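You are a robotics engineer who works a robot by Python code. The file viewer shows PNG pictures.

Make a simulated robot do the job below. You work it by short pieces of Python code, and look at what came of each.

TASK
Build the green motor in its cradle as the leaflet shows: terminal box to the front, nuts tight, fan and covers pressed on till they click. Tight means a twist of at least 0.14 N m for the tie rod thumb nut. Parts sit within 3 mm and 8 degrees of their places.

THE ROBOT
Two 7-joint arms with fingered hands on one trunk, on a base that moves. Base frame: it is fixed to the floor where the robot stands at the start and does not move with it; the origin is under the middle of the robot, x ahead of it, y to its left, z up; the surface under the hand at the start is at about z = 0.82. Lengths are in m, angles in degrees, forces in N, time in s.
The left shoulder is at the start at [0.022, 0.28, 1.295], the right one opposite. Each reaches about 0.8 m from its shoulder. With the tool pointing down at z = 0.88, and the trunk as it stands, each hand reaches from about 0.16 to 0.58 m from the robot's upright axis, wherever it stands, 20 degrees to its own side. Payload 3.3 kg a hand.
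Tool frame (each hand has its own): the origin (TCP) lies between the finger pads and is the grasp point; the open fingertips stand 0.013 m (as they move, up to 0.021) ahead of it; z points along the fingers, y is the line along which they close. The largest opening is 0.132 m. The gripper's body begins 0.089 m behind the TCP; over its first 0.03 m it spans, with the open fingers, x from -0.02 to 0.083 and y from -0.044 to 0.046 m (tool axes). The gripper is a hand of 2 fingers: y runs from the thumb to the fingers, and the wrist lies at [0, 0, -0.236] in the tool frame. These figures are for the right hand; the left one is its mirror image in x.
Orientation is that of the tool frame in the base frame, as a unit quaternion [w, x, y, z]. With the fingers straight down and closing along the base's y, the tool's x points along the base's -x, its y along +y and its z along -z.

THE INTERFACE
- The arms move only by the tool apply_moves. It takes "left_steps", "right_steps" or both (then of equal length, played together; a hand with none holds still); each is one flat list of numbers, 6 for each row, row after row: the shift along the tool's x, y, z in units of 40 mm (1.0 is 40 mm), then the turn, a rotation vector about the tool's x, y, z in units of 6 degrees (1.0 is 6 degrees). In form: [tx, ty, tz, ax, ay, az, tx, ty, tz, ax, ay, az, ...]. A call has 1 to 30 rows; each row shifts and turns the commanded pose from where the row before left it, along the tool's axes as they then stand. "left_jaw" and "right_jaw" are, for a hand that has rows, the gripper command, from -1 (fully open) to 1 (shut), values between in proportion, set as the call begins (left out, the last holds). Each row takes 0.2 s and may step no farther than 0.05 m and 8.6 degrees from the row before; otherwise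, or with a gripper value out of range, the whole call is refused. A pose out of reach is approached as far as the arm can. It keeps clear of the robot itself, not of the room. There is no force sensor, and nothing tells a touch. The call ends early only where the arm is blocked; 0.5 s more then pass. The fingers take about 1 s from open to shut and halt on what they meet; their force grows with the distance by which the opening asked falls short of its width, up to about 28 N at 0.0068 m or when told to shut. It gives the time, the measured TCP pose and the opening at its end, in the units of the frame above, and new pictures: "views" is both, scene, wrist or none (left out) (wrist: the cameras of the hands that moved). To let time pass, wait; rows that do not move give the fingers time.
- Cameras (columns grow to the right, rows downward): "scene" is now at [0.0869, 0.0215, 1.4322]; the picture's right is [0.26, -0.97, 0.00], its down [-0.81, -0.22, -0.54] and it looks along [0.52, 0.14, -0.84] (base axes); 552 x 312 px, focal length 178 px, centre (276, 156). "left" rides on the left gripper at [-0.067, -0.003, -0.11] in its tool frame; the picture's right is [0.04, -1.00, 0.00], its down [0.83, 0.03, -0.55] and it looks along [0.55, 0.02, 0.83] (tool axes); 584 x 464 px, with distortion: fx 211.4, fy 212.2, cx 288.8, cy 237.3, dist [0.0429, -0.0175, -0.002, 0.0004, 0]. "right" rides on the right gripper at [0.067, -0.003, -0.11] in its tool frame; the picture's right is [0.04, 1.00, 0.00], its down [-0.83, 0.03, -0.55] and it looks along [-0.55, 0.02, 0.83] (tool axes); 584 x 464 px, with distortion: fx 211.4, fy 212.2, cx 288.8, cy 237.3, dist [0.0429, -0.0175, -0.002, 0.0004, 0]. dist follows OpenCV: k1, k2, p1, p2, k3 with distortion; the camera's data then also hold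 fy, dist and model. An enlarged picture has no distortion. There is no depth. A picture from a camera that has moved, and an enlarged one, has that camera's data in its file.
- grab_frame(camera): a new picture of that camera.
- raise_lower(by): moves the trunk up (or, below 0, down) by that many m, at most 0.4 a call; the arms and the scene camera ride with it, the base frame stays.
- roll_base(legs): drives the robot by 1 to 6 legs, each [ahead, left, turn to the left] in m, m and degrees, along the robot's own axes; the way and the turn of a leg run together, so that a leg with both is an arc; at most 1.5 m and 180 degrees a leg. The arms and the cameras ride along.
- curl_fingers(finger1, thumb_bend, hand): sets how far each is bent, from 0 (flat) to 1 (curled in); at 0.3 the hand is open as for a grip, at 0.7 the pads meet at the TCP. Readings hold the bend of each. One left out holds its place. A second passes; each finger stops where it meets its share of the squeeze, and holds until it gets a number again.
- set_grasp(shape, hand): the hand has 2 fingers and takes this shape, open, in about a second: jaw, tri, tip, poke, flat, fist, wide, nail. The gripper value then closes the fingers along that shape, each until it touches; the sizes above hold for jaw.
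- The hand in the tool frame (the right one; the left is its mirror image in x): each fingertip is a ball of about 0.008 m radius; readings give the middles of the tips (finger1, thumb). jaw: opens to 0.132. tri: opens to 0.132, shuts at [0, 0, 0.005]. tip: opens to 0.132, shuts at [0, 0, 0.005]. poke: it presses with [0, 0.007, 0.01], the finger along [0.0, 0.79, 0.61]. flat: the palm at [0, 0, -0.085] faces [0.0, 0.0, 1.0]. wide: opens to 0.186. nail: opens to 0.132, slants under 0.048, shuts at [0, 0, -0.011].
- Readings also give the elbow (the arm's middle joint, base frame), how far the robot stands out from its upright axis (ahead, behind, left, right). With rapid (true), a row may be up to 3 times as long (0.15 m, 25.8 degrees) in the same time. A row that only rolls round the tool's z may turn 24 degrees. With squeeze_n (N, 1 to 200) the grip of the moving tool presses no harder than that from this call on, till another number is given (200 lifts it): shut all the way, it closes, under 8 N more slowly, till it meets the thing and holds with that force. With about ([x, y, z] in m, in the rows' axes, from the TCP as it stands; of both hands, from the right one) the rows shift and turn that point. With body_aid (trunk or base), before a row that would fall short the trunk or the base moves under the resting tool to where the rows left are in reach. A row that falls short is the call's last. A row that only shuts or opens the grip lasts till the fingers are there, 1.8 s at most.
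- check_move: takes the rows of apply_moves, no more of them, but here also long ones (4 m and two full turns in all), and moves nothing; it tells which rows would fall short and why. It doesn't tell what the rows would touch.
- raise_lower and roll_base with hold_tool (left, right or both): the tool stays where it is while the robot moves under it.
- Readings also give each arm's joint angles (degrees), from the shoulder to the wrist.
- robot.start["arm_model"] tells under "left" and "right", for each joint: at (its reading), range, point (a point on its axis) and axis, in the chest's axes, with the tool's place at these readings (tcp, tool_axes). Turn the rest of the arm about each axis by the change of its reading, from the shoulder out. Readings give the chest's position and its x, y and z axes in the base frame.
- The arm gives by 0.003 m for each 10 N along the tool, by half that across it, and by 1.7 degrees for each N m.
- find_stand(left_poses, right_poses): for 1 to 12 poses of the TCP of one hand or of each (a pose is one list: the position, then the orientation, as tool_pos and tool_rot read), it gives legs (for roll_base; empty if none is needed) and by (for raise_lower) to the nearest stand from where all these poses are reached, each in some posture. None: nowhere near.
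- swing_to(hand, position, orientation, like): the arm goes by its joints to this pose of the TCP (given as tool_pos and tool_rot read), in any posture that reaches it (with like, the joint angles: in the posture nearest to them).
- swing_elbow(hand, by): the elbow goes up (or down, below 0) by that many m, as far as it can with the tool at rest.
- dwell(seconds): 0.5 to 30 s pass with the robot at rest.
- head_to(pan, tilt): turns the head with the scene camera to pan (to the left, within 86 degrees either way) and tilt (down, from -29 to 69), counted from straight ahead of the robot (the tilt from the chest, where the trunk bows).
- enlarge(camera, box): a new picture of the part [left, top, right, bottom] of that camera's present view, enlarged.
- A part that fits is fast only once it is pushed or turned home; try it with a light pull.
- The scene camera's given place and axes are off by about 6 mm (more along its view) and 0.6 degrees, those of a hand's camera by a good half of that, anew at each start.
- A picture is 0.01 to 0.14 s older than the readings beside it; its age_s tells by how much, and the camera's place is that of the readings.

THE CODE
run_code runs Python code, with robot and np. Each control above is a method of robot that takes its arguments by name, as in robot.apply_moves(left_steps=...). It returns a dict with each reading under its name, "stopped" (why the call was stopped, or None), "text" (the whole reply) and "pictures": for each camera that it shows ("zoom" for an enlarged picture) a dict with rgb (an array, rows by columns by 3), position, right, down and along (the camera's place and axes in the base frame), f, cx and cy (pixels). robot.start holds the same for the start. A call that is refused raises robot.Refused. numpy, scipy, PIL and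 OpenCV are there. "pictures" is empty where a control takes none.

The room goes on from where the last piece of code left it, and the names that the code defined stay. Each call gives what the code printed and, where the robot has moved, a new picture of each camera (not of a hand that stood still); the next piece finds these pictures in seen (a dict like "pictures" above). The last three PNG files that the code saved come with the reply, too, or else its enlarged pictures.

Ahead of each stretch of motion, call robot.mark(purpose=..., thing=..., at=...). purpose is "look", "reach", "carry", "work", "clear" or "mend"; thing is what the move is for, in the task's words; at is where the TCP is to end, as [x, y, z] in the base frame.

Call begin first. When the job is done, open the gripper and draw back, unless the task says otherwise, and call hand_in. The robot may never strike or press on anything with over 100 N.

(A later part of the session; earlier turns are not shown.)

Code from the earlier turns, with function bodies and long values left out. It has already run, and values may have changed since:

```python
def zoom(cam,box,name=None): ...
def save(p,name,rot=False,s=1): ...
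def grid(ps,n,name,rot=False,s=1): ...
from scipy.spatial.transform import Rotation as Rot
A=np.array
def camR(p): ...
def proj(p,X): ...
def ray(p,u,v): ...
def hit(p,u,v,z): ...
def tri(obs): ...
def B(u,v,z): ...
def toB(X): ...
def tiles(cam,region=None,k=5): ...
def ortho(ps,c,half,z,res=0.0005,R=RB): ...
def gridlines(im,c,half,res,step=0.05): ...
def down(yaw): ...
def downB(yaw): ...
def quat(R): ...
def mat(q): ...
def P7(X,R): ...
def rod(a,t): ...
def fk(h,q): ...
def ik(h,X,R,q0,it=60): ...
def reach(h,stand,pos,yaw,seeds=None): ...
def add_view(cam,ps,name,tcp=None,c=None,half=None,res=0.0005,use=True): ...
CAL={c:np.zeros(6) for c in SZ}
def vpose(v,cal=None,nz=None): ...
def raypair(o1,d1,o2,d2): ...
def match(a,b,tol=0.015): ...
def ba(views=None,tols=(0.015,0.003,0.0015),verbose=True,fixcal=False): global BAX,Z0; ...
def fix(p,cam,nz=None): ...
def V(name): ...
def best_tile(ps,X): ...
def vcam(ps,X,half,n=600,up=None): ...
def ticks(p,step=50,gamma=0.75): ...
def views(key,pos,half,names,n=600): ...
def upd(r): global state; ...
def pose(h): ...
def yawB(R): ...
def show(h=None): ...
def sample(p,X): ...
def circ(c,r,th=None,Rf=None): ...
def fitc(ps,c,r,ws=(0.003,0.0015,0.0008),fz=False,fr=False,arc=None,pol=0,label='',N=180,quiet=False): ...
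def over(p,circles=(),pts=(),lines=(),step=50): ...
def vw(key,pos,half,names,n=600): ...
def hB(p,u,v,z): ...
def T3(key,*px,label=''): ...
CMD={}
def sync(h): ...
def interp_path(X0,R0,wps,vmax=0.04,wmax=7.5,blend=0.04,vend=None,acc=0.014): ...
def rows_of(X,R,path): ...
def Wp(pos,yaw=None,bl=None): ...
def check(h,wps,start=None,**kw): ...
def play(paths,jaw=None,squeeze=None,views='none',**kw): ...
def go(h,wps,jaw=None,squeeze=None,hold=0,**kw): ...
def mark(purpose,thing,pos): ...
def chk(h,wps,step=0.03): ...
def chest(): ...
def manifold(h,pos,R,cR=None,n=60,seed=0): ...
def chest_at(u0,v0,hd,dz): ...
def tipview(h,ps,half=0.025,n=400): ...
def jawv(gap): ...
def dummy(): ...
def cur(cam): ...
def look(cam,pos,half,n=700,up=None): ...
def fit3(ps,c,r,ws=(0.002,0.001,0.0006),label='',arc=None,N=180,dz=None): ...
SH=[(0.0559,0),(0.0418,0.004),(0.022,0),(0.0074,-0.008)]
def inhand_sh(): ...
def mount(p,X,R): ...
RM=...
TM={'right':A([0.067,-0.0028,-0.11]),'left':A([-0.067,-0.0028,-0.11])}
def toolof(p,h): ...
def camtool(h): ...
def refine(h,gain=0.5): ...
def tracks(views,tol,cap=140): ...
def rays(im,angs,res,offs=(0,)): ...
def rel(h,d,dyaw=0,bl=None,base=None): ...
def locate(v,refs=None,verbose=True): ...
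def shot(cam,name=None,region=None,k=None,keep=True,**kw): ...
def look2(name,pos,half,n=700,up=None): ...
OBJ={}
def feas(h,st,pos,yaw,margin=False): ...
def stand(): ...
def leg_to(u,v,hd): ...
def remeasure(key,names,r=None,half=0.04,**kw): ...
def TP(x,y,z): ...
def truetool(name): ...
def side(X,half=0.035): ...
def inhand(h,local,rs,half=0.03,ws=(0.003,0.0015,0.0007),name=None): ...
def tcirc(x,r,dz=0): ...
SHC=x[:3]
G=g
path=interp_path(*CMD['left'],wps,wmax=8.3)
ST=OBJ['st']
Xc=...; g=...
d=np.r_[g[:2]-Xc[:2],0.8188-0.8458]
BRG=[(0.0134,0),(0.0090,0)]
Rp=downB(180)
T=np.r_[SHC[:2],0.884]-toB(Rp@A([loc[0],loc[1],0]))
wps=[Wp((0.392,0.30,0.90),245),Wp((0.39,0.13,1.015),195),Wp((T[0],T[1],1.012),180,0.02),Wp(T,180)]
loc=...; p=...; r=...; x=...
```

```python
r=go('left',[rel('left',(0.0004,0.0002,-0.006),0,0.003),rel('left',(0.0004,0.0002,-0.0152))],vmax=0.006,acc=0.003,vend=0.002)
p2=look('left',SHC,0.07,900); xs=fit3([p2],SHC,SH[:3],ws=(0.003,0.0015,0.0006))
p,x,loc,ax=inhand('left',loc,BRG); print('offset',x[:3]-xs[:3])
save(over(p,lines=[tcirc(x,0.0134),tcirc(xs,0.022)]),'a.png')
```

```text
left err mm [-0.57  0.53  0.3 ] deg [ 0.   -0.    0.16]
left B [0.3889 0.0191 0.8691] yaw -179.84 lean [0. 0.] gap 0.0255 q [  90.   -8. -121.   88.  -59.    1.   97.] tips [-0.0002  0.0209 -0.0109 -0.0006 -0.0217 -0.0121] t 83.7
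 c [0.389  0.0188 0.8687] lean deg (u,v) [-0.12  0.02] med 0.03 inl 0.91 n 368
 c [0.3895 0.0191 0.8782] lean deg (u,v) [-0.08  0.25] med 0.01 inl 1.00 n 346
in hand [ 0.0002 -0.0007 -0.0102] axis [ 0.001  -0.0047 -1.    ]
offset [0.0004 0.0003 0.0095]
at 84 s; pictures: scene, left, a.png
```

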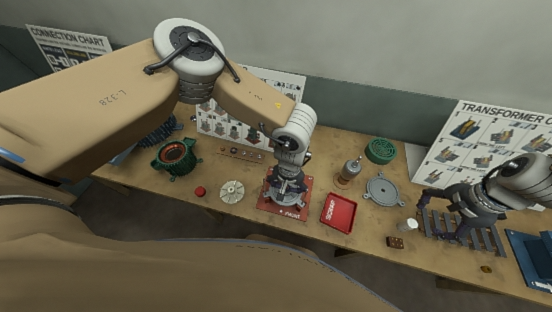

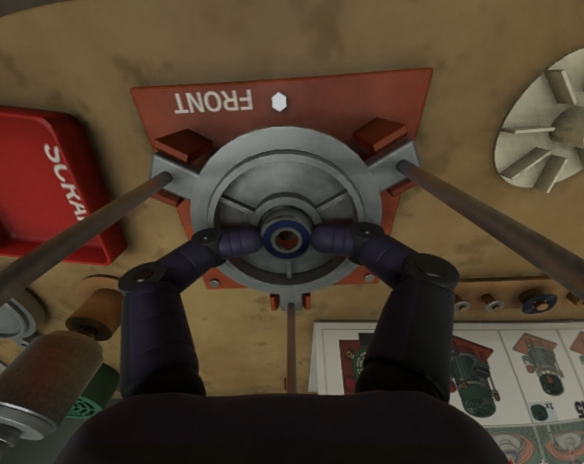

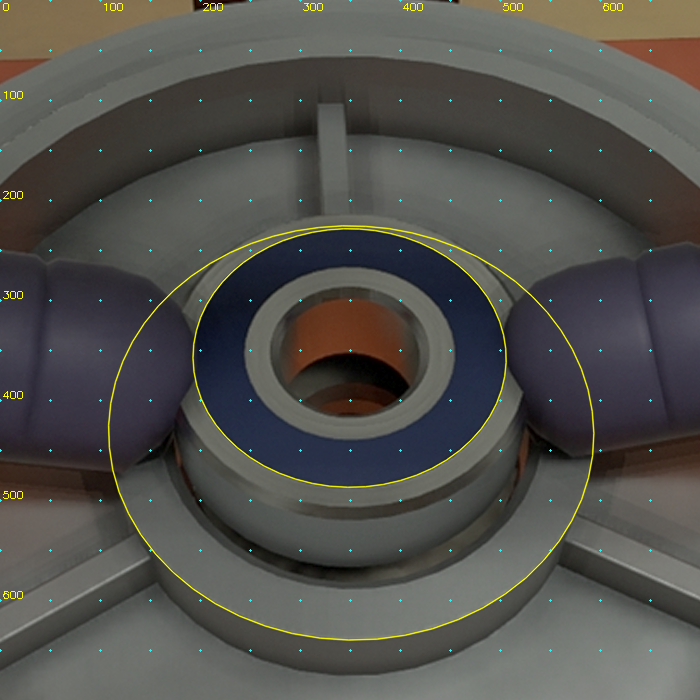

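```python
mark('clear','ball bearing',toB(CMD['left'][0]))
r=go('left',[],jaw=jawv(0.042),hold=1)
p2=look('left',SHC,0.07,900); xs=fit3([p2],SHC,SH[:3],ws=(0.003,0.0015,0.0006))
p=look('left',SHC,0.03); x=fit3([p],xs[:3]+[0,0,0.006],BRG,ws=(0.002,0.001,0.0005)); print('offset',x[:3]-xs[:3])
save(over(p,lines=[tcirc(x,0.0134),tcirc(xs,0.022)]),'a.png')
```

```text
left err mm [-0.72  0.36  0.6 ] deg [ 0.11 -0.01  0.16]
left B [0.3888 0.019  0.8694] yaw -179.84 lean [0.01 0.11] gap 0.0416 q [  90.   -9. -121.   88.  -60.    1.   97.] tips [ 0.0001  0.0292 -0.0105  0.0006 -0.0298 -0.0109] t 85.0
 c [0.3891 0.019  0.8687] lean deg (u,v) [-0.1 -0. ] med 0.03 inl 1.00 n 361
 c [0.389  0.0187 0.8738] lean deg (u,v) [-0.15  0.01] med 0.01 inl 1.00 n 360
offset [-0.     -0.0003  0.0052]
at 85 s; pictures: scene, left, a.png
```

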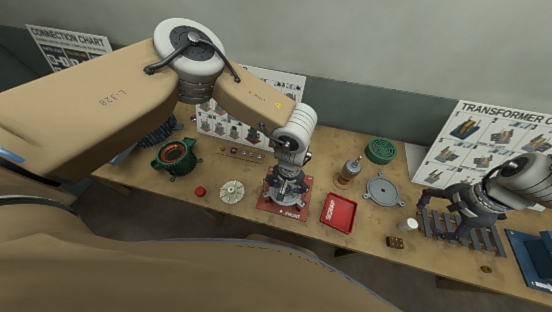

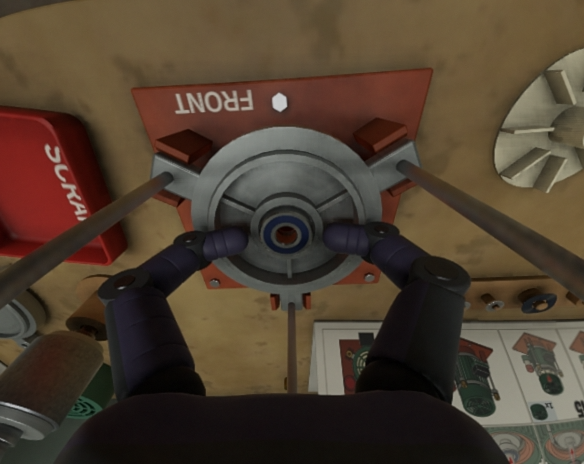

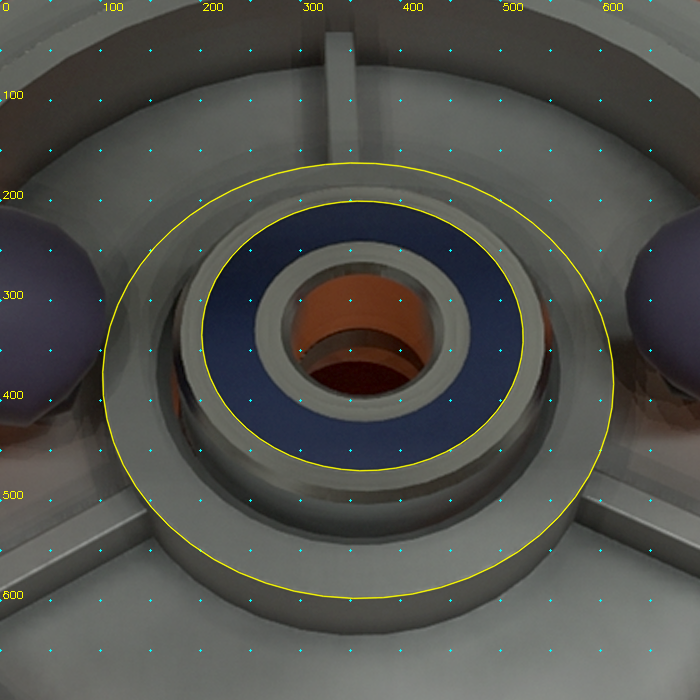

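```python
def campose_tool(h):
    c=CAL[h]; return dict(position=TM[h]+RM[h]@c[:3],**dict(zip(('right','down','along'),(RM[h]@Rot.from_rotvec(c[3:]).as_matrix()).T)),f=211.4,fy=212.2,cx=288.8,cy=237.3,dist=A([0.0429,-0.0175,-0.002,0.0004,0.]))
ct=campose_tool('right')
def onx(u,v,x=0.0105,ct=ct):
    d=ray(ct,u,v); return ct['position']+d*(x-ct['position'][0])/d[0]
for nm,pts in dict(open132=[(157,234),(146,272),(414,241),(426,281)],g101=[(178,236),(140,278),(398,242),(430,284)],g49=[(212,237),(146,273),(368,239),(412,278)]).items(): print(nm,[np.round(onx(*p),4).tolist() for p in pts])
ps=vw('st2',(0.3964,0.4394,0.87),0.11,['start_left','s1_left','s2_left','c2_left','f0_scene'],900)
s2=fitc(ps,OBJ['st'][:3],0.052,label='st top out',ws=(0.002,0.001)); OBJ['st']=s2; ST=s2
s1=fitc(ps,s2[:3],0.0485,label='st top in',ws=(0.0012,0.0006))
for k,dr in [(0.043,-0.01),(0.038,-0.008),(0.034,-0.008),(0.03,-0.02),(0.028,-0.022)]: fitc(ps[2:4],s2[:3]+[0,0,dr],k,label='ring %.3f'%k,ws=(0.002,0.001,0.0005))
grid([over(ps[3],[s1,s2]),over(ps[4],[s1,s2])],2,'a.png')
```

```text
open132 [[0.0105, -0.0679, -0.0175], [0.0105, -0.0578, -0.046], [0.0105, 0.0691, -0.0164], [0.0105, 0.059, -0.0467]]
g101 [[0.0105, -0.0566, -0.0187], [0.0105, -0.0582, -0.0495], [0.0105, 0.0599, -0.0178], [0.0105, 0.0598, -0.0484]]
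g49 [[0.0105, -0.0393, -0.0186], [0.0105, -0.0575, -0.0466], [0.0105, 0.0445, -0.0158], [0.0105, 0.0539, -0.0452]]
st top out c [0.3965 0.4386 0.908 ] dia 0.1038 med 0.06 inl 0.99 n 701
st top in c [0.3965 0.4387 0.9084] dia 0.0954 med 0.14 inl 0.88 n 692
ring 0.043 c [0.3978 0.4375 0.8991] dia 0.0852 med 0.11 inl 0.70 n 263
ring 0.038 c [0.3961 0.4391 0.8992] dia 0.0805 med 0.05 inl 1.00 n 360
ring 0.034 c [0.396  0.4391 0.8993] dia 0.0690 med 0.05 inl 1.00 n 288
ring 0.030 c [0.3959 0.4393 0.8902] dia 0.0609 med 0.13 inl 0.86 n 321
ring 0.028 c [0.3949 0.4402 0.8792] dia 0.0588 med 0.04 inl 0.85 n 333
at 85 s; pictures: a.png
```

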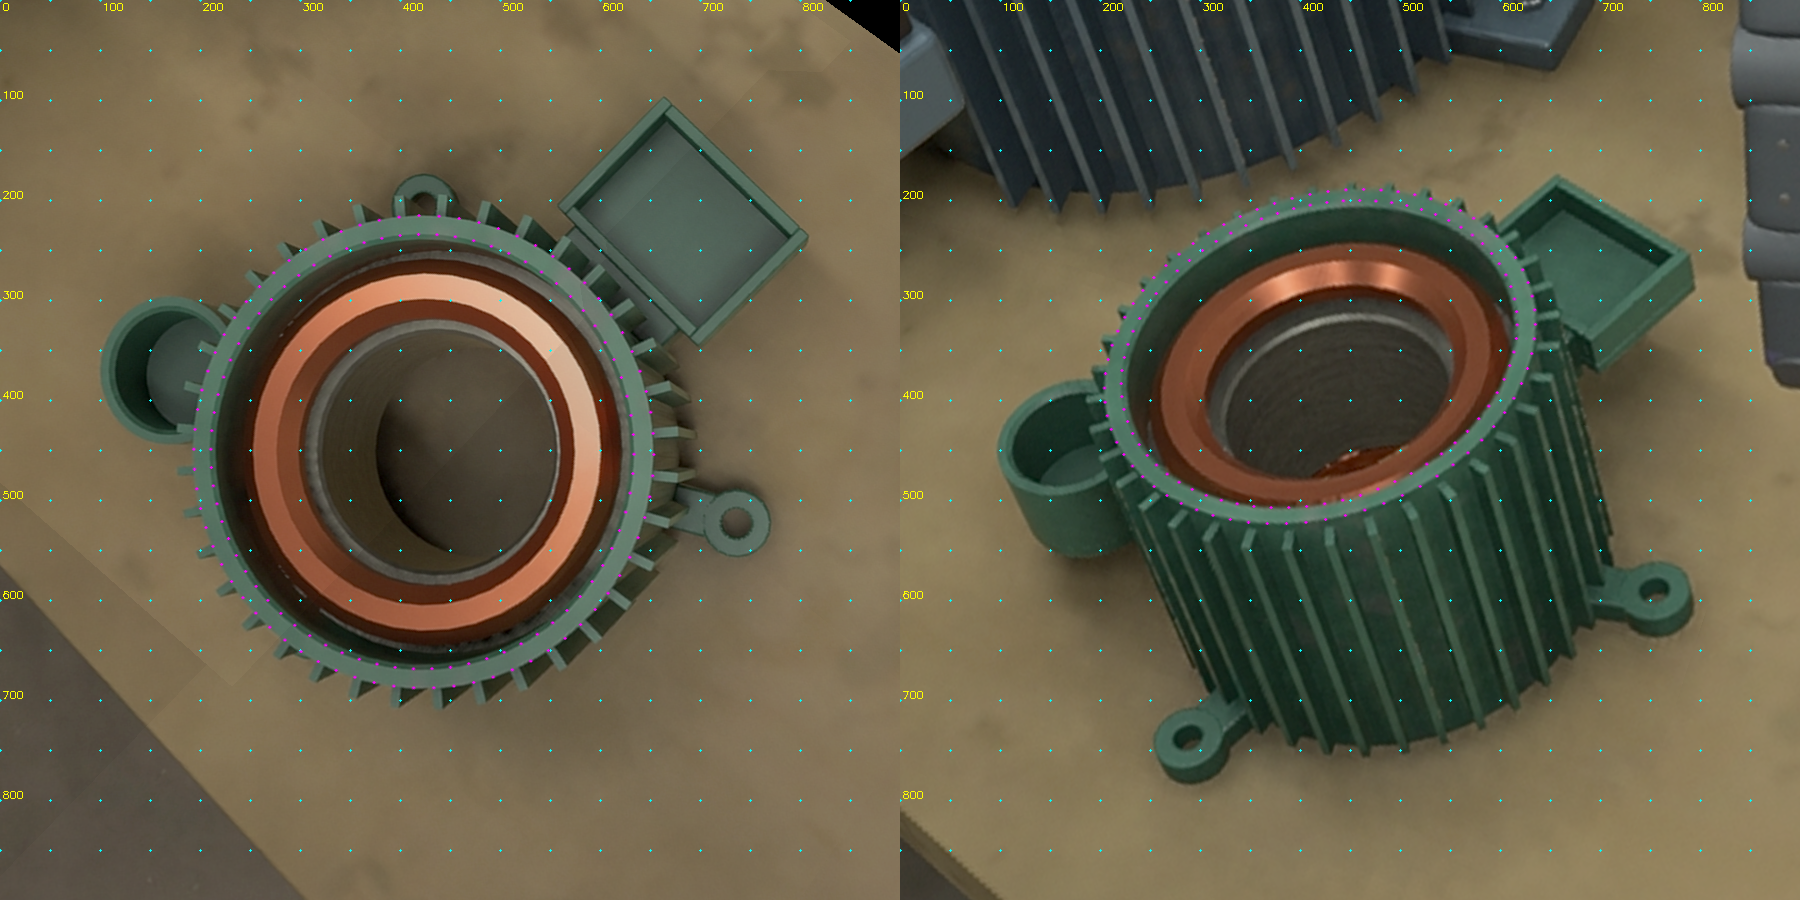

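```python
X=toB(CMD['left'][0])
mark('reach','stator housing',(ST[0],ST[1],0.895))
r=go('left',[Wp((X[0],X[1],1.012),180,0.02),Wp((0.39,0.12,1.012),180)],vmax=0.04,acc=0.014,vend=0.04) if False else None
wps=[Wp((X[0],X[1],1.012),180,0.02),Wp((0.393,0.25,1.012),180),Wp((ST[0],ST[1],0.97),180.3),Wp((ST[0],ST[1],0.935),180.3)]
r=chk('left',wps+[Wp((ST[0],ST[1],0.895),180.3),Wp((ST[0],ST[1],1.0),180,0.02),Wp((0.39,0.25,1.085),90),Wp((SHC[0],SHC[1],1.085),0),Wp((SHC[0],SHC[1],0.947),0)],step=0.045)
if 'every row' in r['text']:
    r=go('left',wps,jaw=-1,vmax=0.04,acc=0.012,vend=0.006)
    n=shot('left','st0_left',region=[60,0,520,400],k=3)
    p=look2(n,ST[:3],0.1,900); s2=fitc([p],ST[:3],0.0519,fr=True,label='top'); print(truetool(n)[0])
    save(over(p,[s2]),'a.png')
```

```text
30 rows: every row is in reach
left err mm [ 0.68 -0.65  0.7 ] deg [ 0.    0.   -0.14]
left B [0.3972 0.438  0.9357] yaw -179.84 lean [0. 0.] gap 0.1319 q [ 108.   66. -128.  104.  -67.    2.   36.] tips [-0.0002  0.0732  0.0046 -0.0006 -0.0744  0.0055] t 89.6
locate st0_left feat 189 pts 19 nz(B mm) [0.57 0.11 0.35] [ 0.01 -0.06  0.01] sd [0.27 0.28 0.21 0.04 0.05 0.04]
top c [0.3962 0.4384 0.908 ] dia 0.1038 med 0.03 inl 0.98 n 152
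[0.3966 0.4372 0.935 ]
at 90 s; pictures: scene, left, a.png
```

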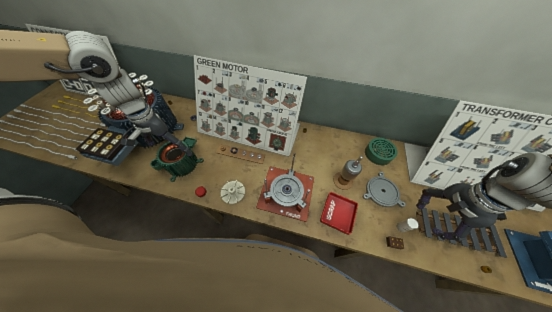

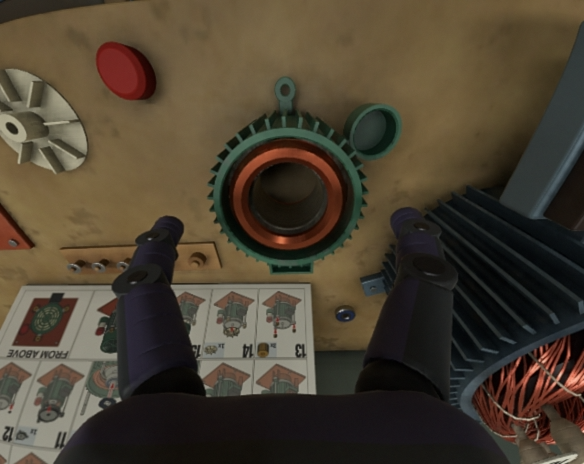

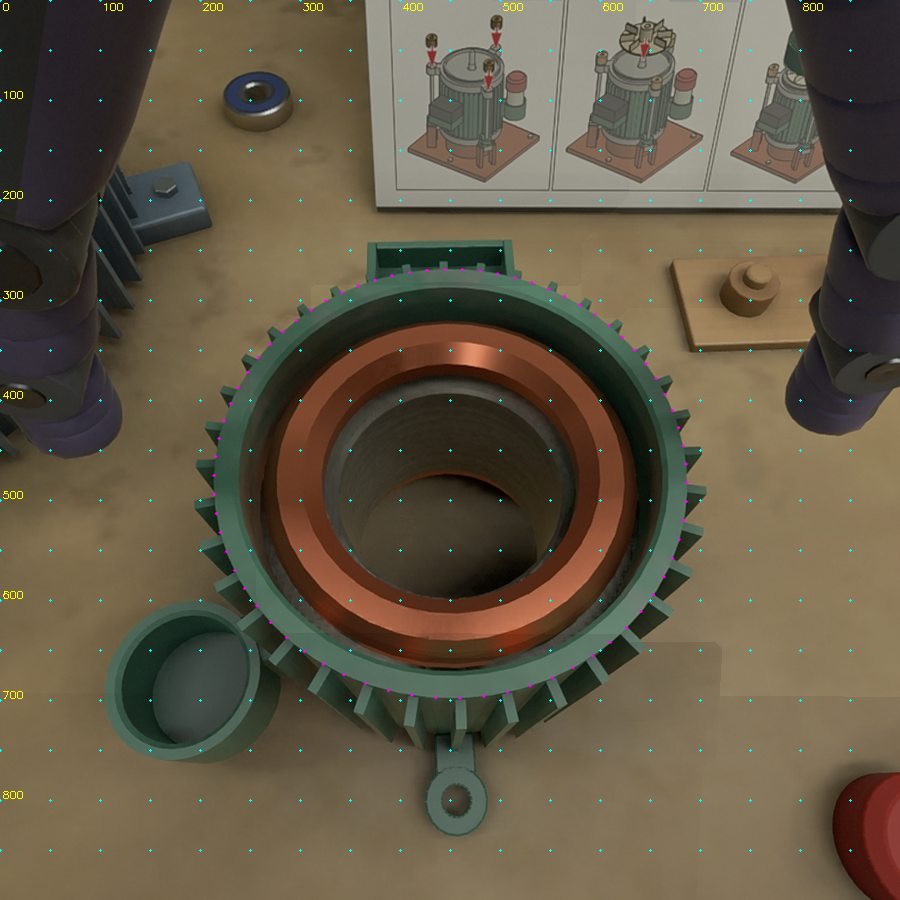

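```python
X=hB(p,456,801,0.826); pl1=look2(n,X,0.015); lug=fitc([pl1],X,0.00825,fz=True,ws=(0.001,0.0005),label='lug out'); lh=fitc([pl1],lug[:3],0.004,fz=True,ws=(0.001,0.0005),label='lug hole')
d=lug[:2]-s2[:2]; print('lug r',np.hypot(*d),np.degrees(np.arctan2(d[1],d[0])))
X=hB(p,184,680,0.872); pcs=[look2(n,X,0.03)]+[vcam(V(k),B(*X),0.03,500) for k in ('f0_scene','c2_left','start_right')]
cup=fitc(pcs,X,0.018,label='cup out',ws=(0.002,0.001,0.0005)); cupi=fitc(pcs,cup[:3],0.016,label='cup in',ws=(0.001,0.0005))
d=cup[:2]-s2[:2]; print('cup r',np.hypot(*d),np.degrees(np.arctan2(d[1],d[0])))
grid([over(pl1,[lug,lh]),over(pcs[0],[cup,cupi])],2,'a.png',s=0.7)
Xt_,Rt=truetool(n); d=np.r_[s2[:2]-Xt_[:2],0.895-Xt_[2]]
r=go('left',[rel('left',(d[0],d[1],-0.008),0.3,0.004),rel('left',d,0.3)],vmax=0.012,acc=0.005,vend=0.003)
r=go('left',[],jaw=1,squeeze=200,hold=4)
mark('carry','stator housing',(SHC[0],SHC[1],0.947))
r=go('left',[rel('left',(0,0,0.014))],vmax=0.005,acc=0.003)
STC=[(0.0519,0),(0.04025,-0.0088),(0.0345,-0.0088)]
p,x,loc,ax=inhand('left',(0,0,-0.013),STC,half=0.085)
save(over(p,lines=[tcirc(x,0.0519)]),'b.png')
```

```text
lug out c [0.3259 0.4381 0.826 ] dia 0.0171 med 0.07 inl 0.95 n 177
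lug hole c [0.326  0.4382 0.826 ] dia 0.0084 med 0.11 inl 0.73 n 179
lug r 0.07026536936781186 -179.75568469717703
cup out c [0.355  0.5041 0.8686] dia 0.0351 med 0.27 inl 0.53 n 467
cup in c [0.3552 0.5041 0.8677] dia 0.0319 med 0.22 inl 0.60 n 484
cup r 0.077535678211143 122.10730555096848
left err mm [-0.87  0.48 -0.62] deg [-0.13 -0.1   0.13]
left B [0.3952 0.4403 0.8944] yaw -179.27 lean [ 0.1  -0.13] gap 0.1319 q [  97.   65. -124.  100.  -62.   -2.   34.] tips [-0.0002  0.0732  0.0046 -0.0006 -0.0744  0.0055] t 91.0
left err mm [-1.01  0.72 -0.82] deg [-0.36 -0.07  0.24]
left B [0.3951 0.4405 0.8942] yaw -179.16 lean [ 0.07 -0.36] gap 0.1075 q [  97.   65. -124.   99.  -62.   -1.   33.] tips [-0.0001  0.0609  0.005   0.     -0.0604  0.0045] t 93.2
left err mm [-1.05  0.94 -7.22] deg [-0.36 -0.07  0.24]
left B [0.395  0.4407 0.9018] yaw -179.16 lean [ 0.07 -0.36] gap 0.1066 q [  98.   66. -123.  101.  -64.   -2.   34.] tips [-0.0005  0.0615  0.0061 -0.0003 -0.0624  0.0052] t 94.5
 c [0.3969 0.4395 0.9089] lean deg (u,v) [-0.38  0.09] med 0.06 inl 0.84 n 428
in hand [ 0.0012 -0.0001 -0.0071] axis [-0.0074  0.0043 -1.    ]
at 94 s; pictures: scene, left, a.png, b.png
```

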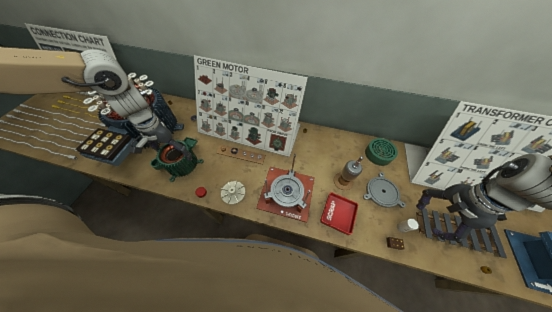

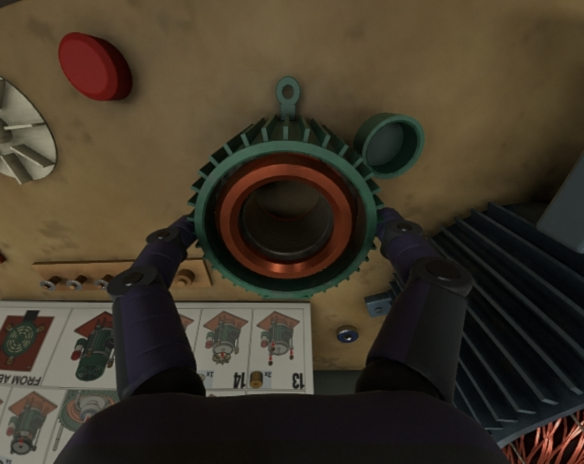

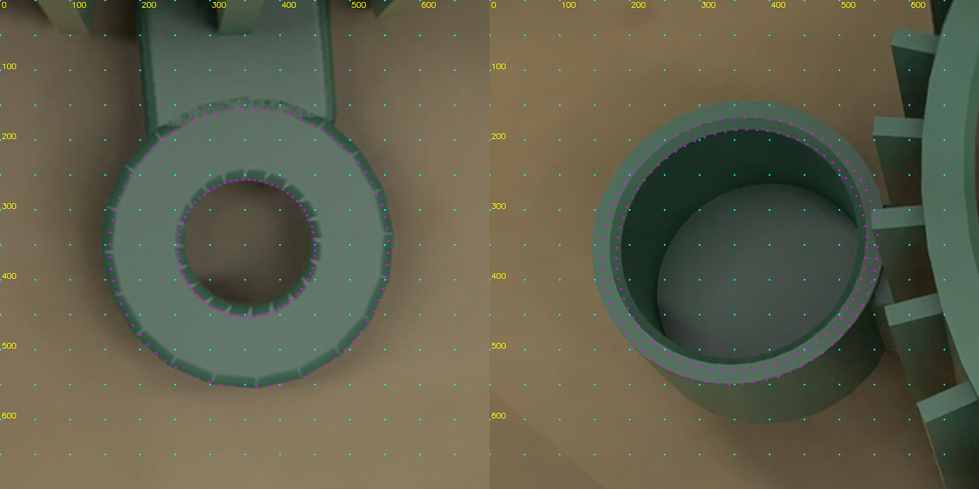

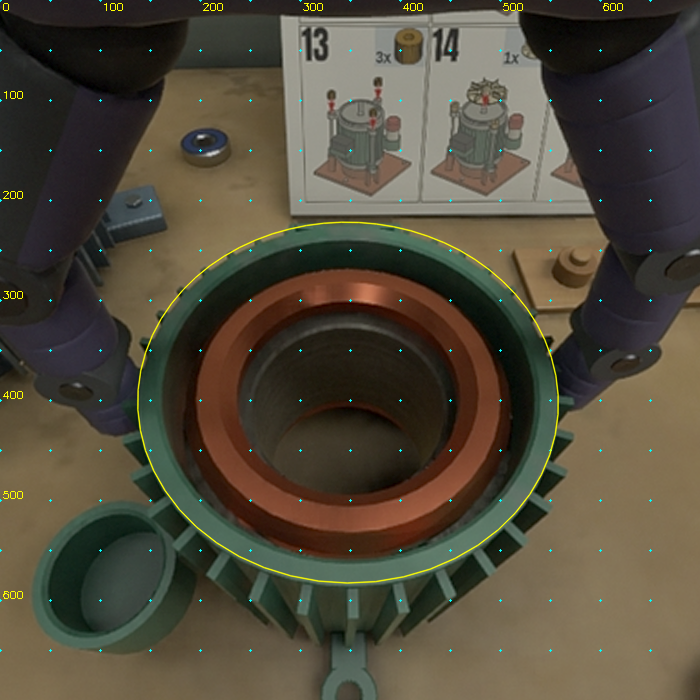

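```python
n=shot('left','st1_left',region=[60,0,520,400],k=3)
p,x,loc,ax=inhand('left',loc,STC[:1],half=0.085,name=n); print(truetool(n)[0],toB(CMD['left'][0]))
ns=shot('scene','st1_scene',region=[120,70,420,270],k=6)
q=look2(ns,(0.39,0.43,0.87),0.09,800); q0=vcam(V('b0_scene'),B(0.39,0.43,0.87),0.09,800)
grid([over(q0),over(q)],2,'a.png')
r=robot.check_move(left_steps=[0]*6); print(r['text'])
```

```text
locate st1_left feat 145 pts 1 nz(B mm) [-0.21 -0.73  0.24] [ 0.07 -0.    0.1 ] sd [0.23 0.22 0.5  0.08 0.08 0.04]
 c [0.3963 0.4389 0.908 ] lean deg (u,v) [-0.02 -0.06] med 0.03 inl 0.96 n 149
in hand [ 0.0007 -0.0001 -0.006 ] axis [-0.0008  0.0056 -1.    ]
[0.3955 0.4388 0.902 ] [0.3961 0.4398 0.909 ]
locate st1_scene feat 3555 pts 657 nz(B mm) [-0.42  0.15 -0.57] [ 0.   -0.05  0.  ] sd [0.1  0.11 0.09 0.01 0.01 0.  ]
every row is in reach
left fingertips at the last pose, as now bent (base frame): [[0.285, 0.468, 0.903], [0.252, 0.586, 0.903]]
at 94 s; pictures: scene, a.png
```

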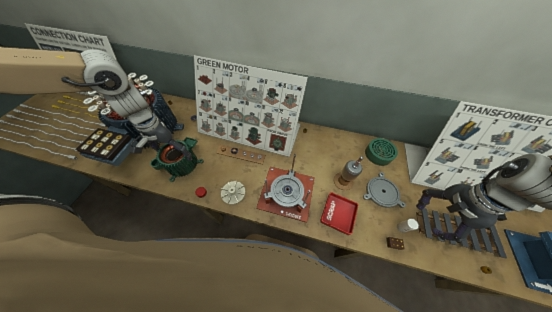

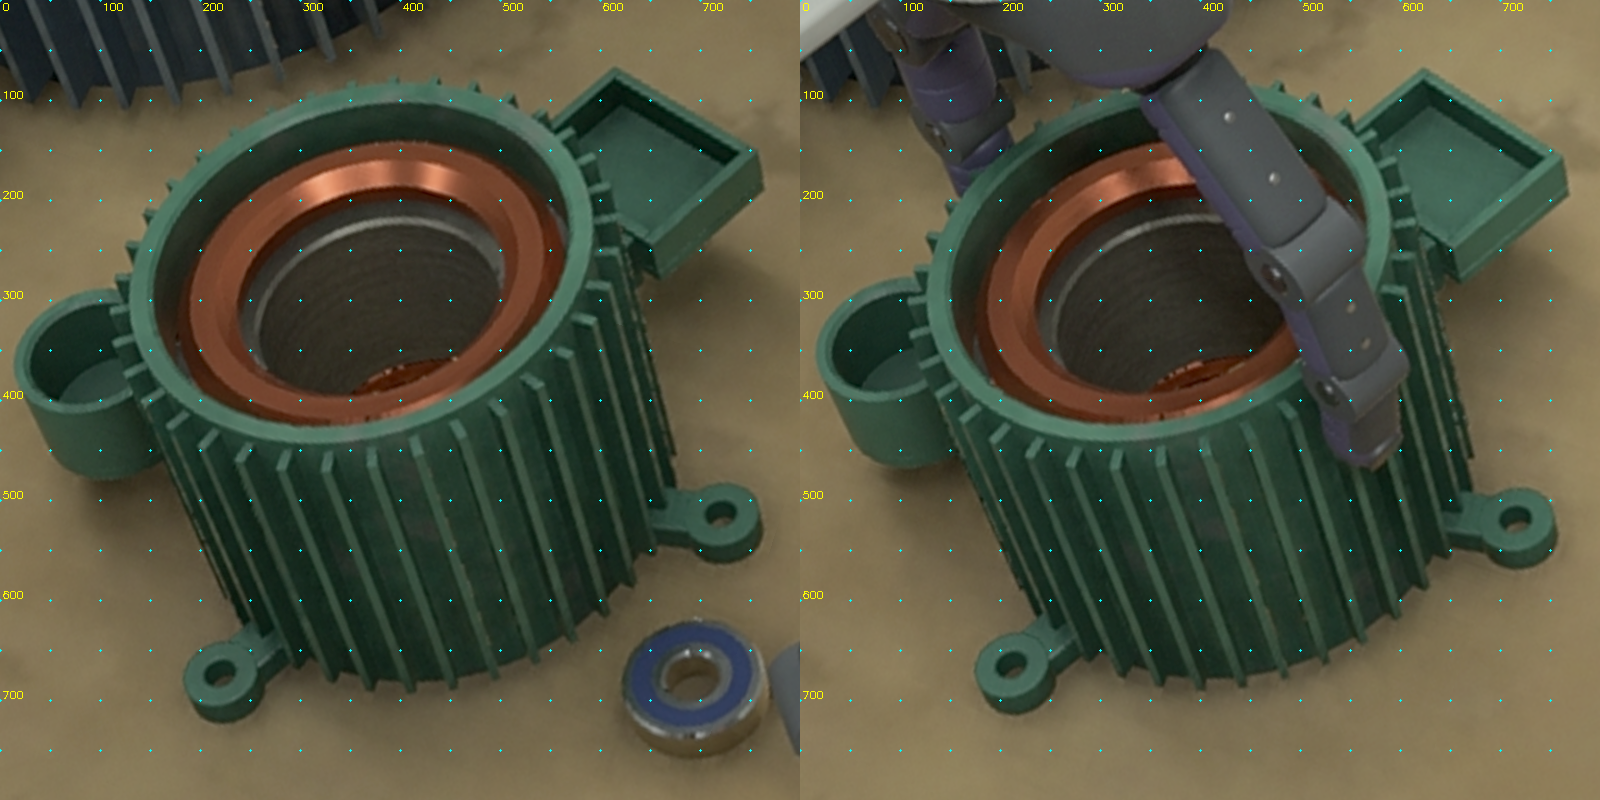

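```python
r=go('left',[rel('left',(0,0,0.004))],vmax=0.001,acc=0.001)
p,x,loc,ax=inhand('left',loc,STC[:1],half=0.085)
q=look('scene',(0.39,0.43,0.87),0.09,800); xq=fit3([q],ST[:3],STC[:1]); print(r['text'])
save(over(q),'a.png')
```

```text
left err mm [-0.61 -0.52  0.28] deg [-0.26 -0.2   0.24]
left B [0.3955 0.4393 0.9133] yaw -179.16 lean [ 0.2  -0.26] gap 0.106 q [ 100.   66. -122.  102.  -66.   -1.   34.] tips [ 0.0001  0.0601  0.0063 -0.0003 -0.0624  0.0052] t 96.0
 c [0.3954 0.4404 0.914 ] lean deg (u,v) [-4.53  6.09] med 0.12 inl 0.77 n 105
in hand [ 0.0002 -0.0013 -0.0008] axis [-0.0753 -0.1038 -0.9917]
 c [0.3967 0.4391 0.9094] lean deg (u,v) [-0.01  0.08] med 0.05 inl 0.98 n 130
t: 96.0
left_tool_pos: [0.2692, 0.5262, 0.9133]
left_tool_rot: [0.002, 0.991, 0.137, 0.002]
left_finger_gap: 0.106
left_shape: nail
left_bend: [0.38, 0.38]
left_fingertips: [[0.0001, 0.0601, 0.0063], [-0.0003, -0.0624, 0.0052]]
left_joint angles: [99.9, 66.5, -122.2, 101.7, -65.9, -1.0, 34.4]
left_elbow: [0.0849, 0.5557, 1.3027]
right_tool_pos: [0.4672, -0.2576, 0.9505]
right_tool_rot: [0.001, 0.914, -0.406, 0.0]
right_finger_gap: 0.0492
right_shape: jaw
right_bend: [0.55, 0.55]
right_fingertips: [[0.0001, 0.0332, 0.0057], [0.0002, -0.0345, 0.0046]]
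right_joint angles: [109.0, 53.9, -126.9, 121.2, -66.0, -1.7, -53.3]
right_elbow: [0.4043, -0.4309, 1.3395]
left joints allow a turn about the tool's z of: [210.0, -140.0]
trunk travel left (down, up): [-0.575, 0.186]
robot x, y, heading: [0.071, -0.0004, 15.6]
stands out: [0.381, 0.289, 0.61, 0.572]
chest position: [0.0769, 0.0008, 1.2942]
chest axes: [[0.9643, 0.2644, -0.0113], [-0.2645, 0.9644, -0.0018], [0.0104, 0.0048, 0.9999]]
head pan, tilt: [14.9, 57.0]
at 96 s; pictures: scene, left, a.png
```

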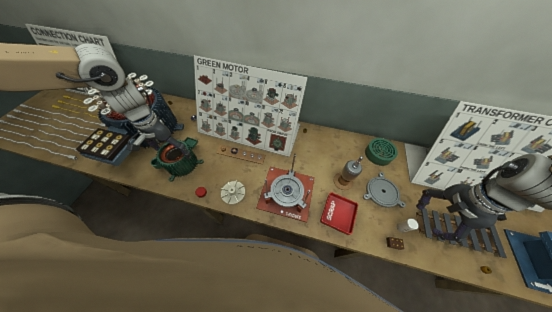

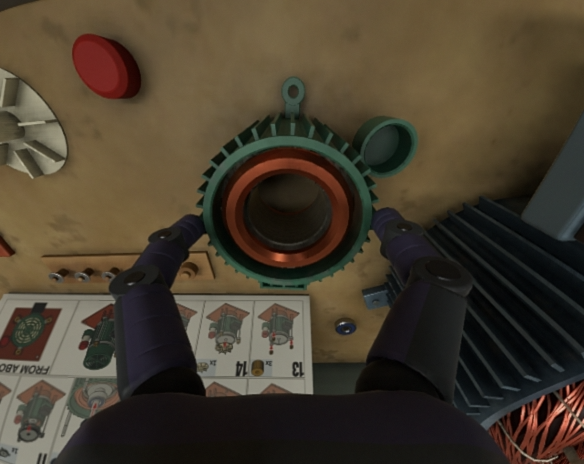

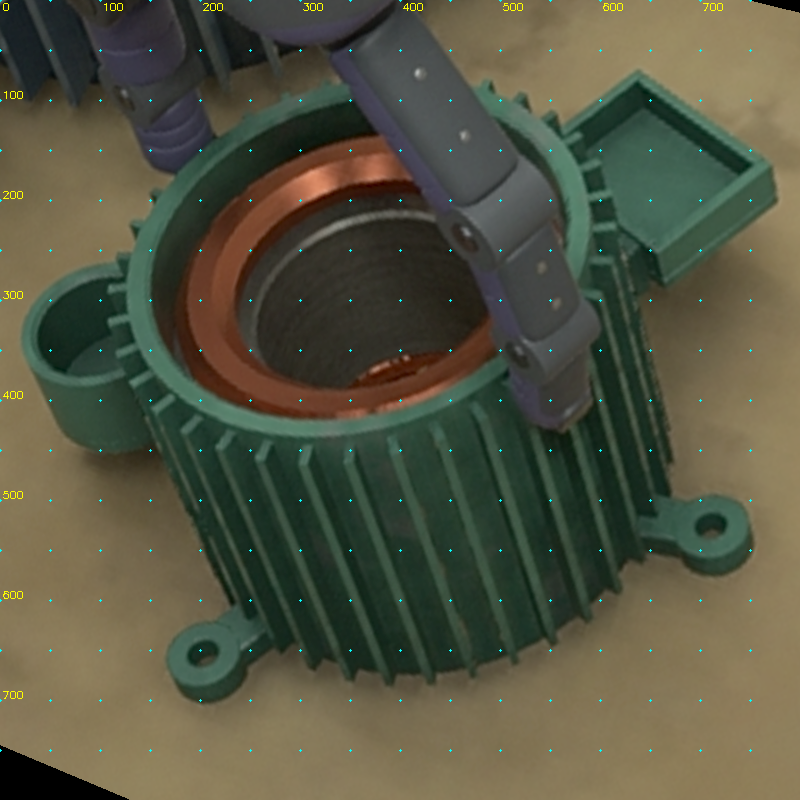

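```python
mark('mend','stator housing',(ST[0],ST[1],0.888))
r=upd(robot.set_grasp(shape='jaw',hand='left')); show('left')
Xc,Rc_=camtool('left'); p=look('left',ST[:3],0.1,900); s2=fitc([p],ST[:3],0.0519,fr=True,label='top')
X=hB(p,470,830,0.826); print(Xc,toB(CMD['left'][0]))
im=ortho([p],s2[:2],0.1,0.904,0.0002)
save(rays(im,np.arange(0,360,30),0.0002),'a.png')
```

```text
left B [0.3955 0.4394 0.9116] yaw -179.27 lean [ 0.11 -0.01] gap 0.1263 q [ 100.   66. -122.  101.  -66.   -1.   34.] tips [-0.0004  0.0713  0.0062 -0.0003 -0.0742  0.0049] t 96.9
top c [0.397  0.4397 0.9074] dia 0.1038 med 0.07 inl 0.91 n 146
[0.3966 0.4376 0.9125] [0.3961 0.4398 0.913 ]
at 97 s; pictures: scene, left, a.png
```

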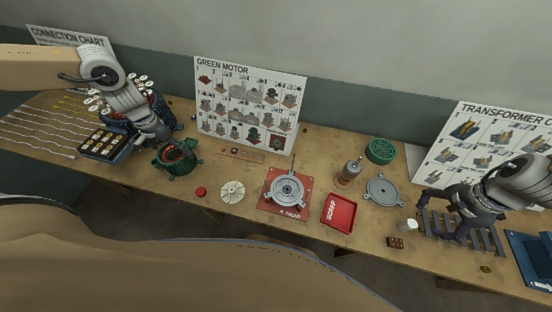

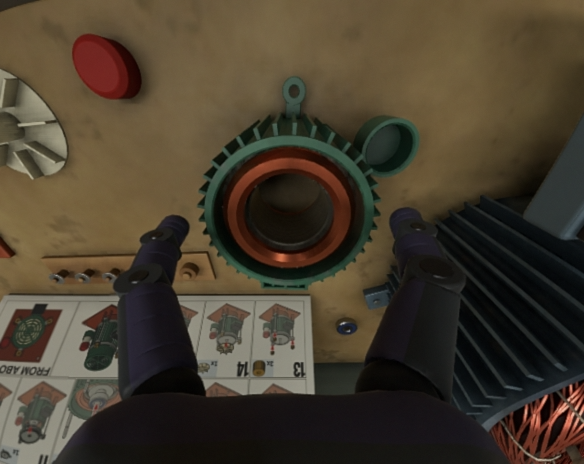

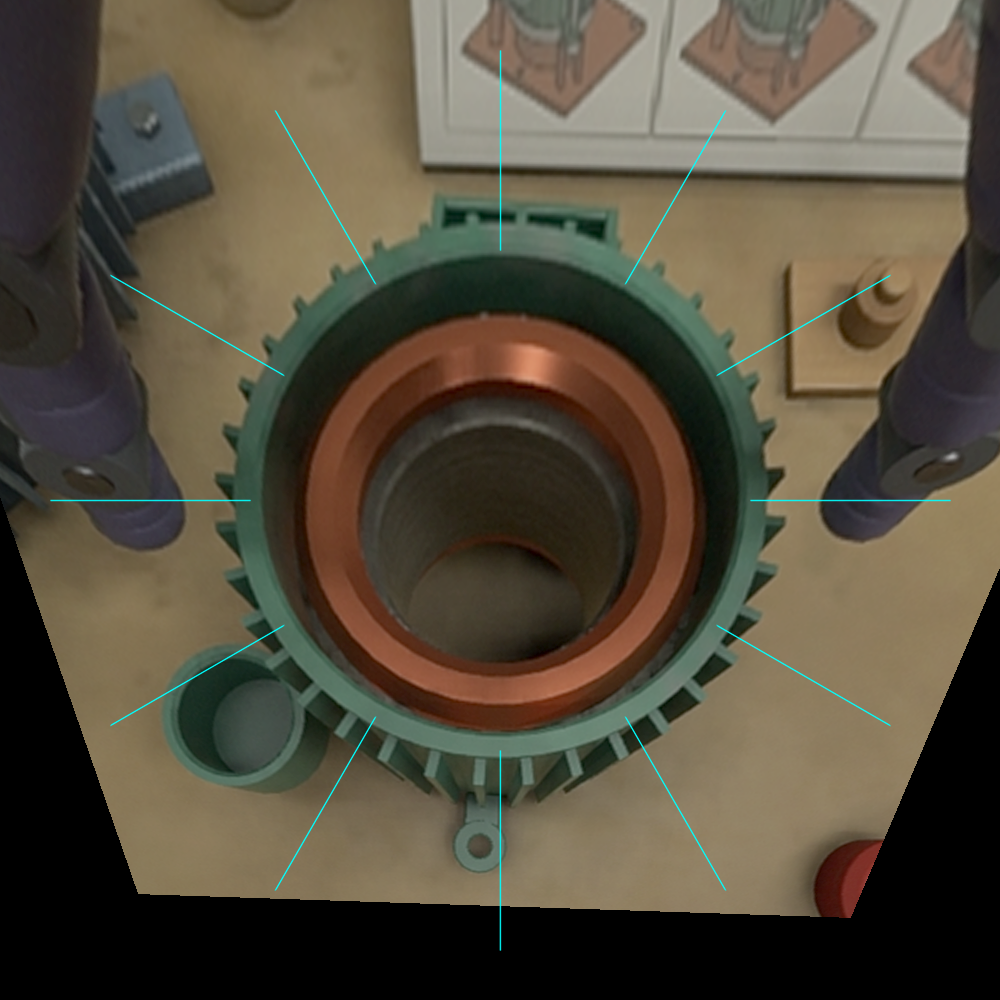

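```python
d=np.r_[(s2[:2]-Xc[:2])*0.6,0.887-0.9125]; print(d)
r=go('left',[rel('left',d,-0.3)],jaw=-1,vmax=0.008,acc=0.004,vend=0.003)
r=go('left',[],jaw=1,squeeze=200,hold=6)
p,x,loc,ax=inhand('left',(0,0,-0.021),STC[:1],half=0.085)
save(over(p,lines=[tcirc(x,0.0519)]),'b.png')
```

```text
[ 0.0002  0.0012 -0.0255]
left err mm [-0.37  0.39 -0.72] deg [-0.1   0.13 -0.14]
left B [0.3959 0.4414 0.8868] yaw -179.84 lean [-0.13 -0.1 ] gap 0.1317 q [  95.   65. -122.   99.  -62.   -2.   32.] tips [ 0.0001  0.0735  0.006  -0.0003 -0.0742  0.0049] t 98.4
left err mm [-1.24  0.21 -1.32] deg [-0.47 -0.06  0.2 ]
left B [0.395  0.4413 0.8862] yaw -179.50 lean [ 0.06 -0.47] gap 0.1065 q [  95.   66. -122.   98.  -62.   -2.   32.] tips [ 0.0005  0.062   0.006  -0.0001 -0.0612  0.0052] t 100.8
 c [0.3963 0.4412 0.9084] lean deg (u,v) [0.2  0.01] med 0.04 inl 0.99 n 146
in hand [ 0.0011  0.0007 -0.0216] axis [ 0.0012  0.0057 -1.    ]
at 101 s; pictures: scene, left, b.png
```

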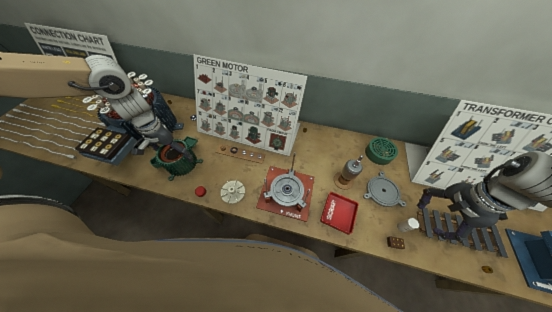

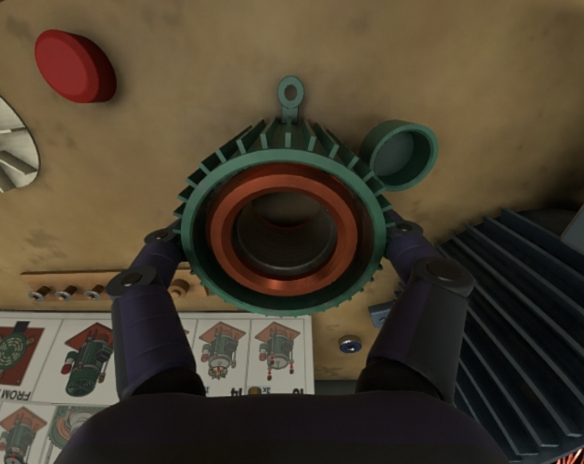

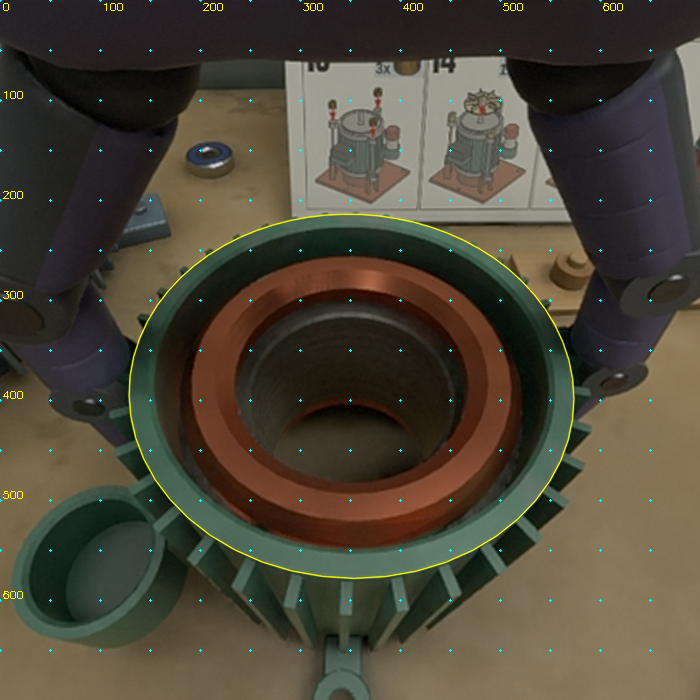

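```python
mark('carry','stator housing',(SHC[0],SHC[1],0.94))
def st_in():
    global loc
    p,x,loc,ax=inhand('left',loc,STC[:1],half=0.085,ws=(0.005,0.003,0.0015,0.0007)); return p,x
r=go('left',[rel('left',(0,0,0.006))],vmax=0.001,acc=0.001); p,x=st_in()
r=go('left',[rel('left',(0,0,0.004))],vmax=0.001,acc=0.001); p,x=st_in()
save(over(p,lines=[tcirc(x,0.0519)]),'b.png')
```

```text
left err mm [-1.47  0.89 -6.32] deg [-0.57  0.07  0.2 ]
left B [0.3948 0.4419 0.8872] yaw -179.50 lean [-0.07 -0.57] gap 0.1066 q [  95.   66. -121.   99.  -63.   -2.   32.] tips [ 0.0005  0.062   0.006  -0.0001 -0.0612  0.0052] t 102.1
 c [0.3971 0.4397 0.9081] lean deg (u,v) [0.05 0.13] med 0.04 inl 0.99 n 143
in hand [ 0.0011  0.0009 -0.0206] axis [-0.0005  0.0059 -1.    ]
left err mm [-0.89 -0.81 -6.02] deg [-0.45  0.06 -0.03]
left B [0.3954 0.4402 0.8915] yaw -179.73 lean [-0.06 -0.45] gap 0.1063 q [  96.   66. -121.  100.  -63.   -2.   32.] tips [-0.0004  0.0606  0.0054 -0.0001 -0.0612  0.0052] t 103.3
 c [0.398  0.4395 0.9089] lean deg (u,v) [ 0.09 -0.6 ] med 0.05 inl 0.96 n 142
in hand [ 0.0009  0.001  -0.0185] axis [ 0.0006  0.0183 -0.9998]
at 103 s; pictures: scene, left, b.png
```

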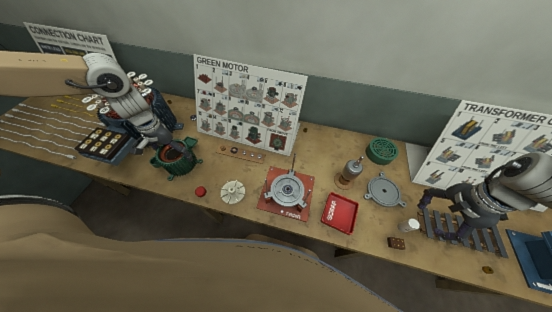

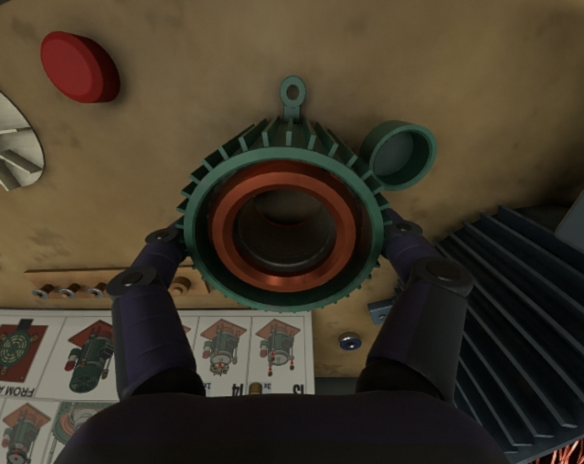

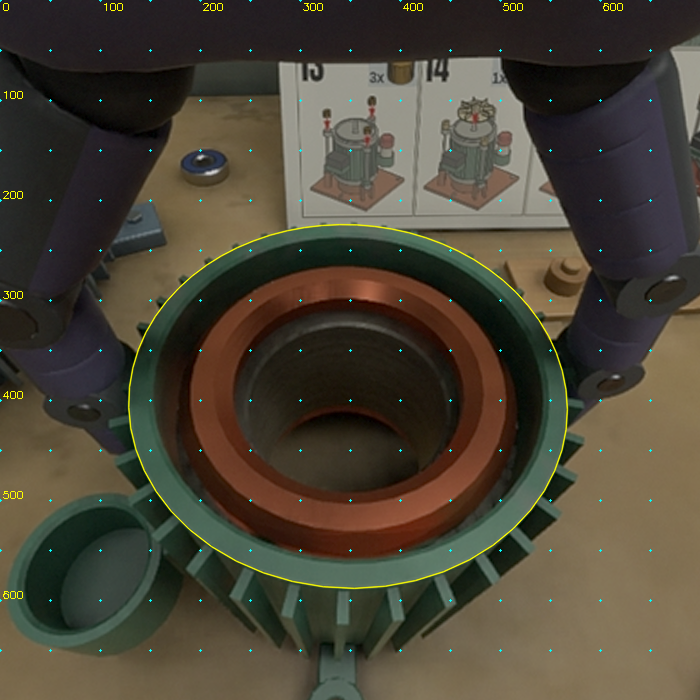

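```python
r=go('left',[rel('left',(0,0,0.005))],vmax=0.002,acc=0.001); p,x=st_in()
r=go('left',[],hold=4); p,x=st_in()
q=look('scene',(0.39,0.43,0.87),0.09,800); xq=fit3([q],x[:3],STC[:1])
grid([over(p,lines=[tcirc(x,0.0519)]),over(q)],2,'b.png')
```

```text
left err mm [ 0.04 -0.03  0.28] deg [-0.36 -0.07  0.09]
left B [0.3963 0.441  0.9028] yaw -179.61 lean [ 0.07 -0.36] gap 0.1056 q [  98.   67. -120.  101.  -66.   -1.   33.] tips [ 0.0003  0.0606  0.0058 -0.0005 -0.0617  0.0054] t 104.5
 c [0.3962 0.4417 0.9173] lean deg (u,v) [-1.65  7.64] med 0.11 inl 0.75 n 105
in hand [ 0.0001 -0.     -0.013 ] axis [-0.0276 -0.1281 -0.9914]
left err mm [0.07 0.07 0.18] deg [-0.33  0.16 -0.03]
left B [0.3964 0.4411 0.9027] yaw -179.73 lean [-0.16 -0.33] gap 0.1056 q [  98.   67. -120.  101.  -66.   -1.   33.] tips [ 0.0003  0.0606  0.0058 -0.0005 -0.0617  0.0054] t 105.3
 c [0.3972 0.4421 0.9108] lean deg (u,v) [-3.28  1.57] med 0.11 inl 0.79 n 113
in hand [ 0.0011 -0.0004 -0.0065] axis [-0.0586 -0.0232 -0.998 ]
 c [0.3998 0.4464 0.9051] lean deg (u,v) [-3.6   2.16] med 0.17 inl 0.73 n 92
at 105 s; pictures: scene, left, b.png
```

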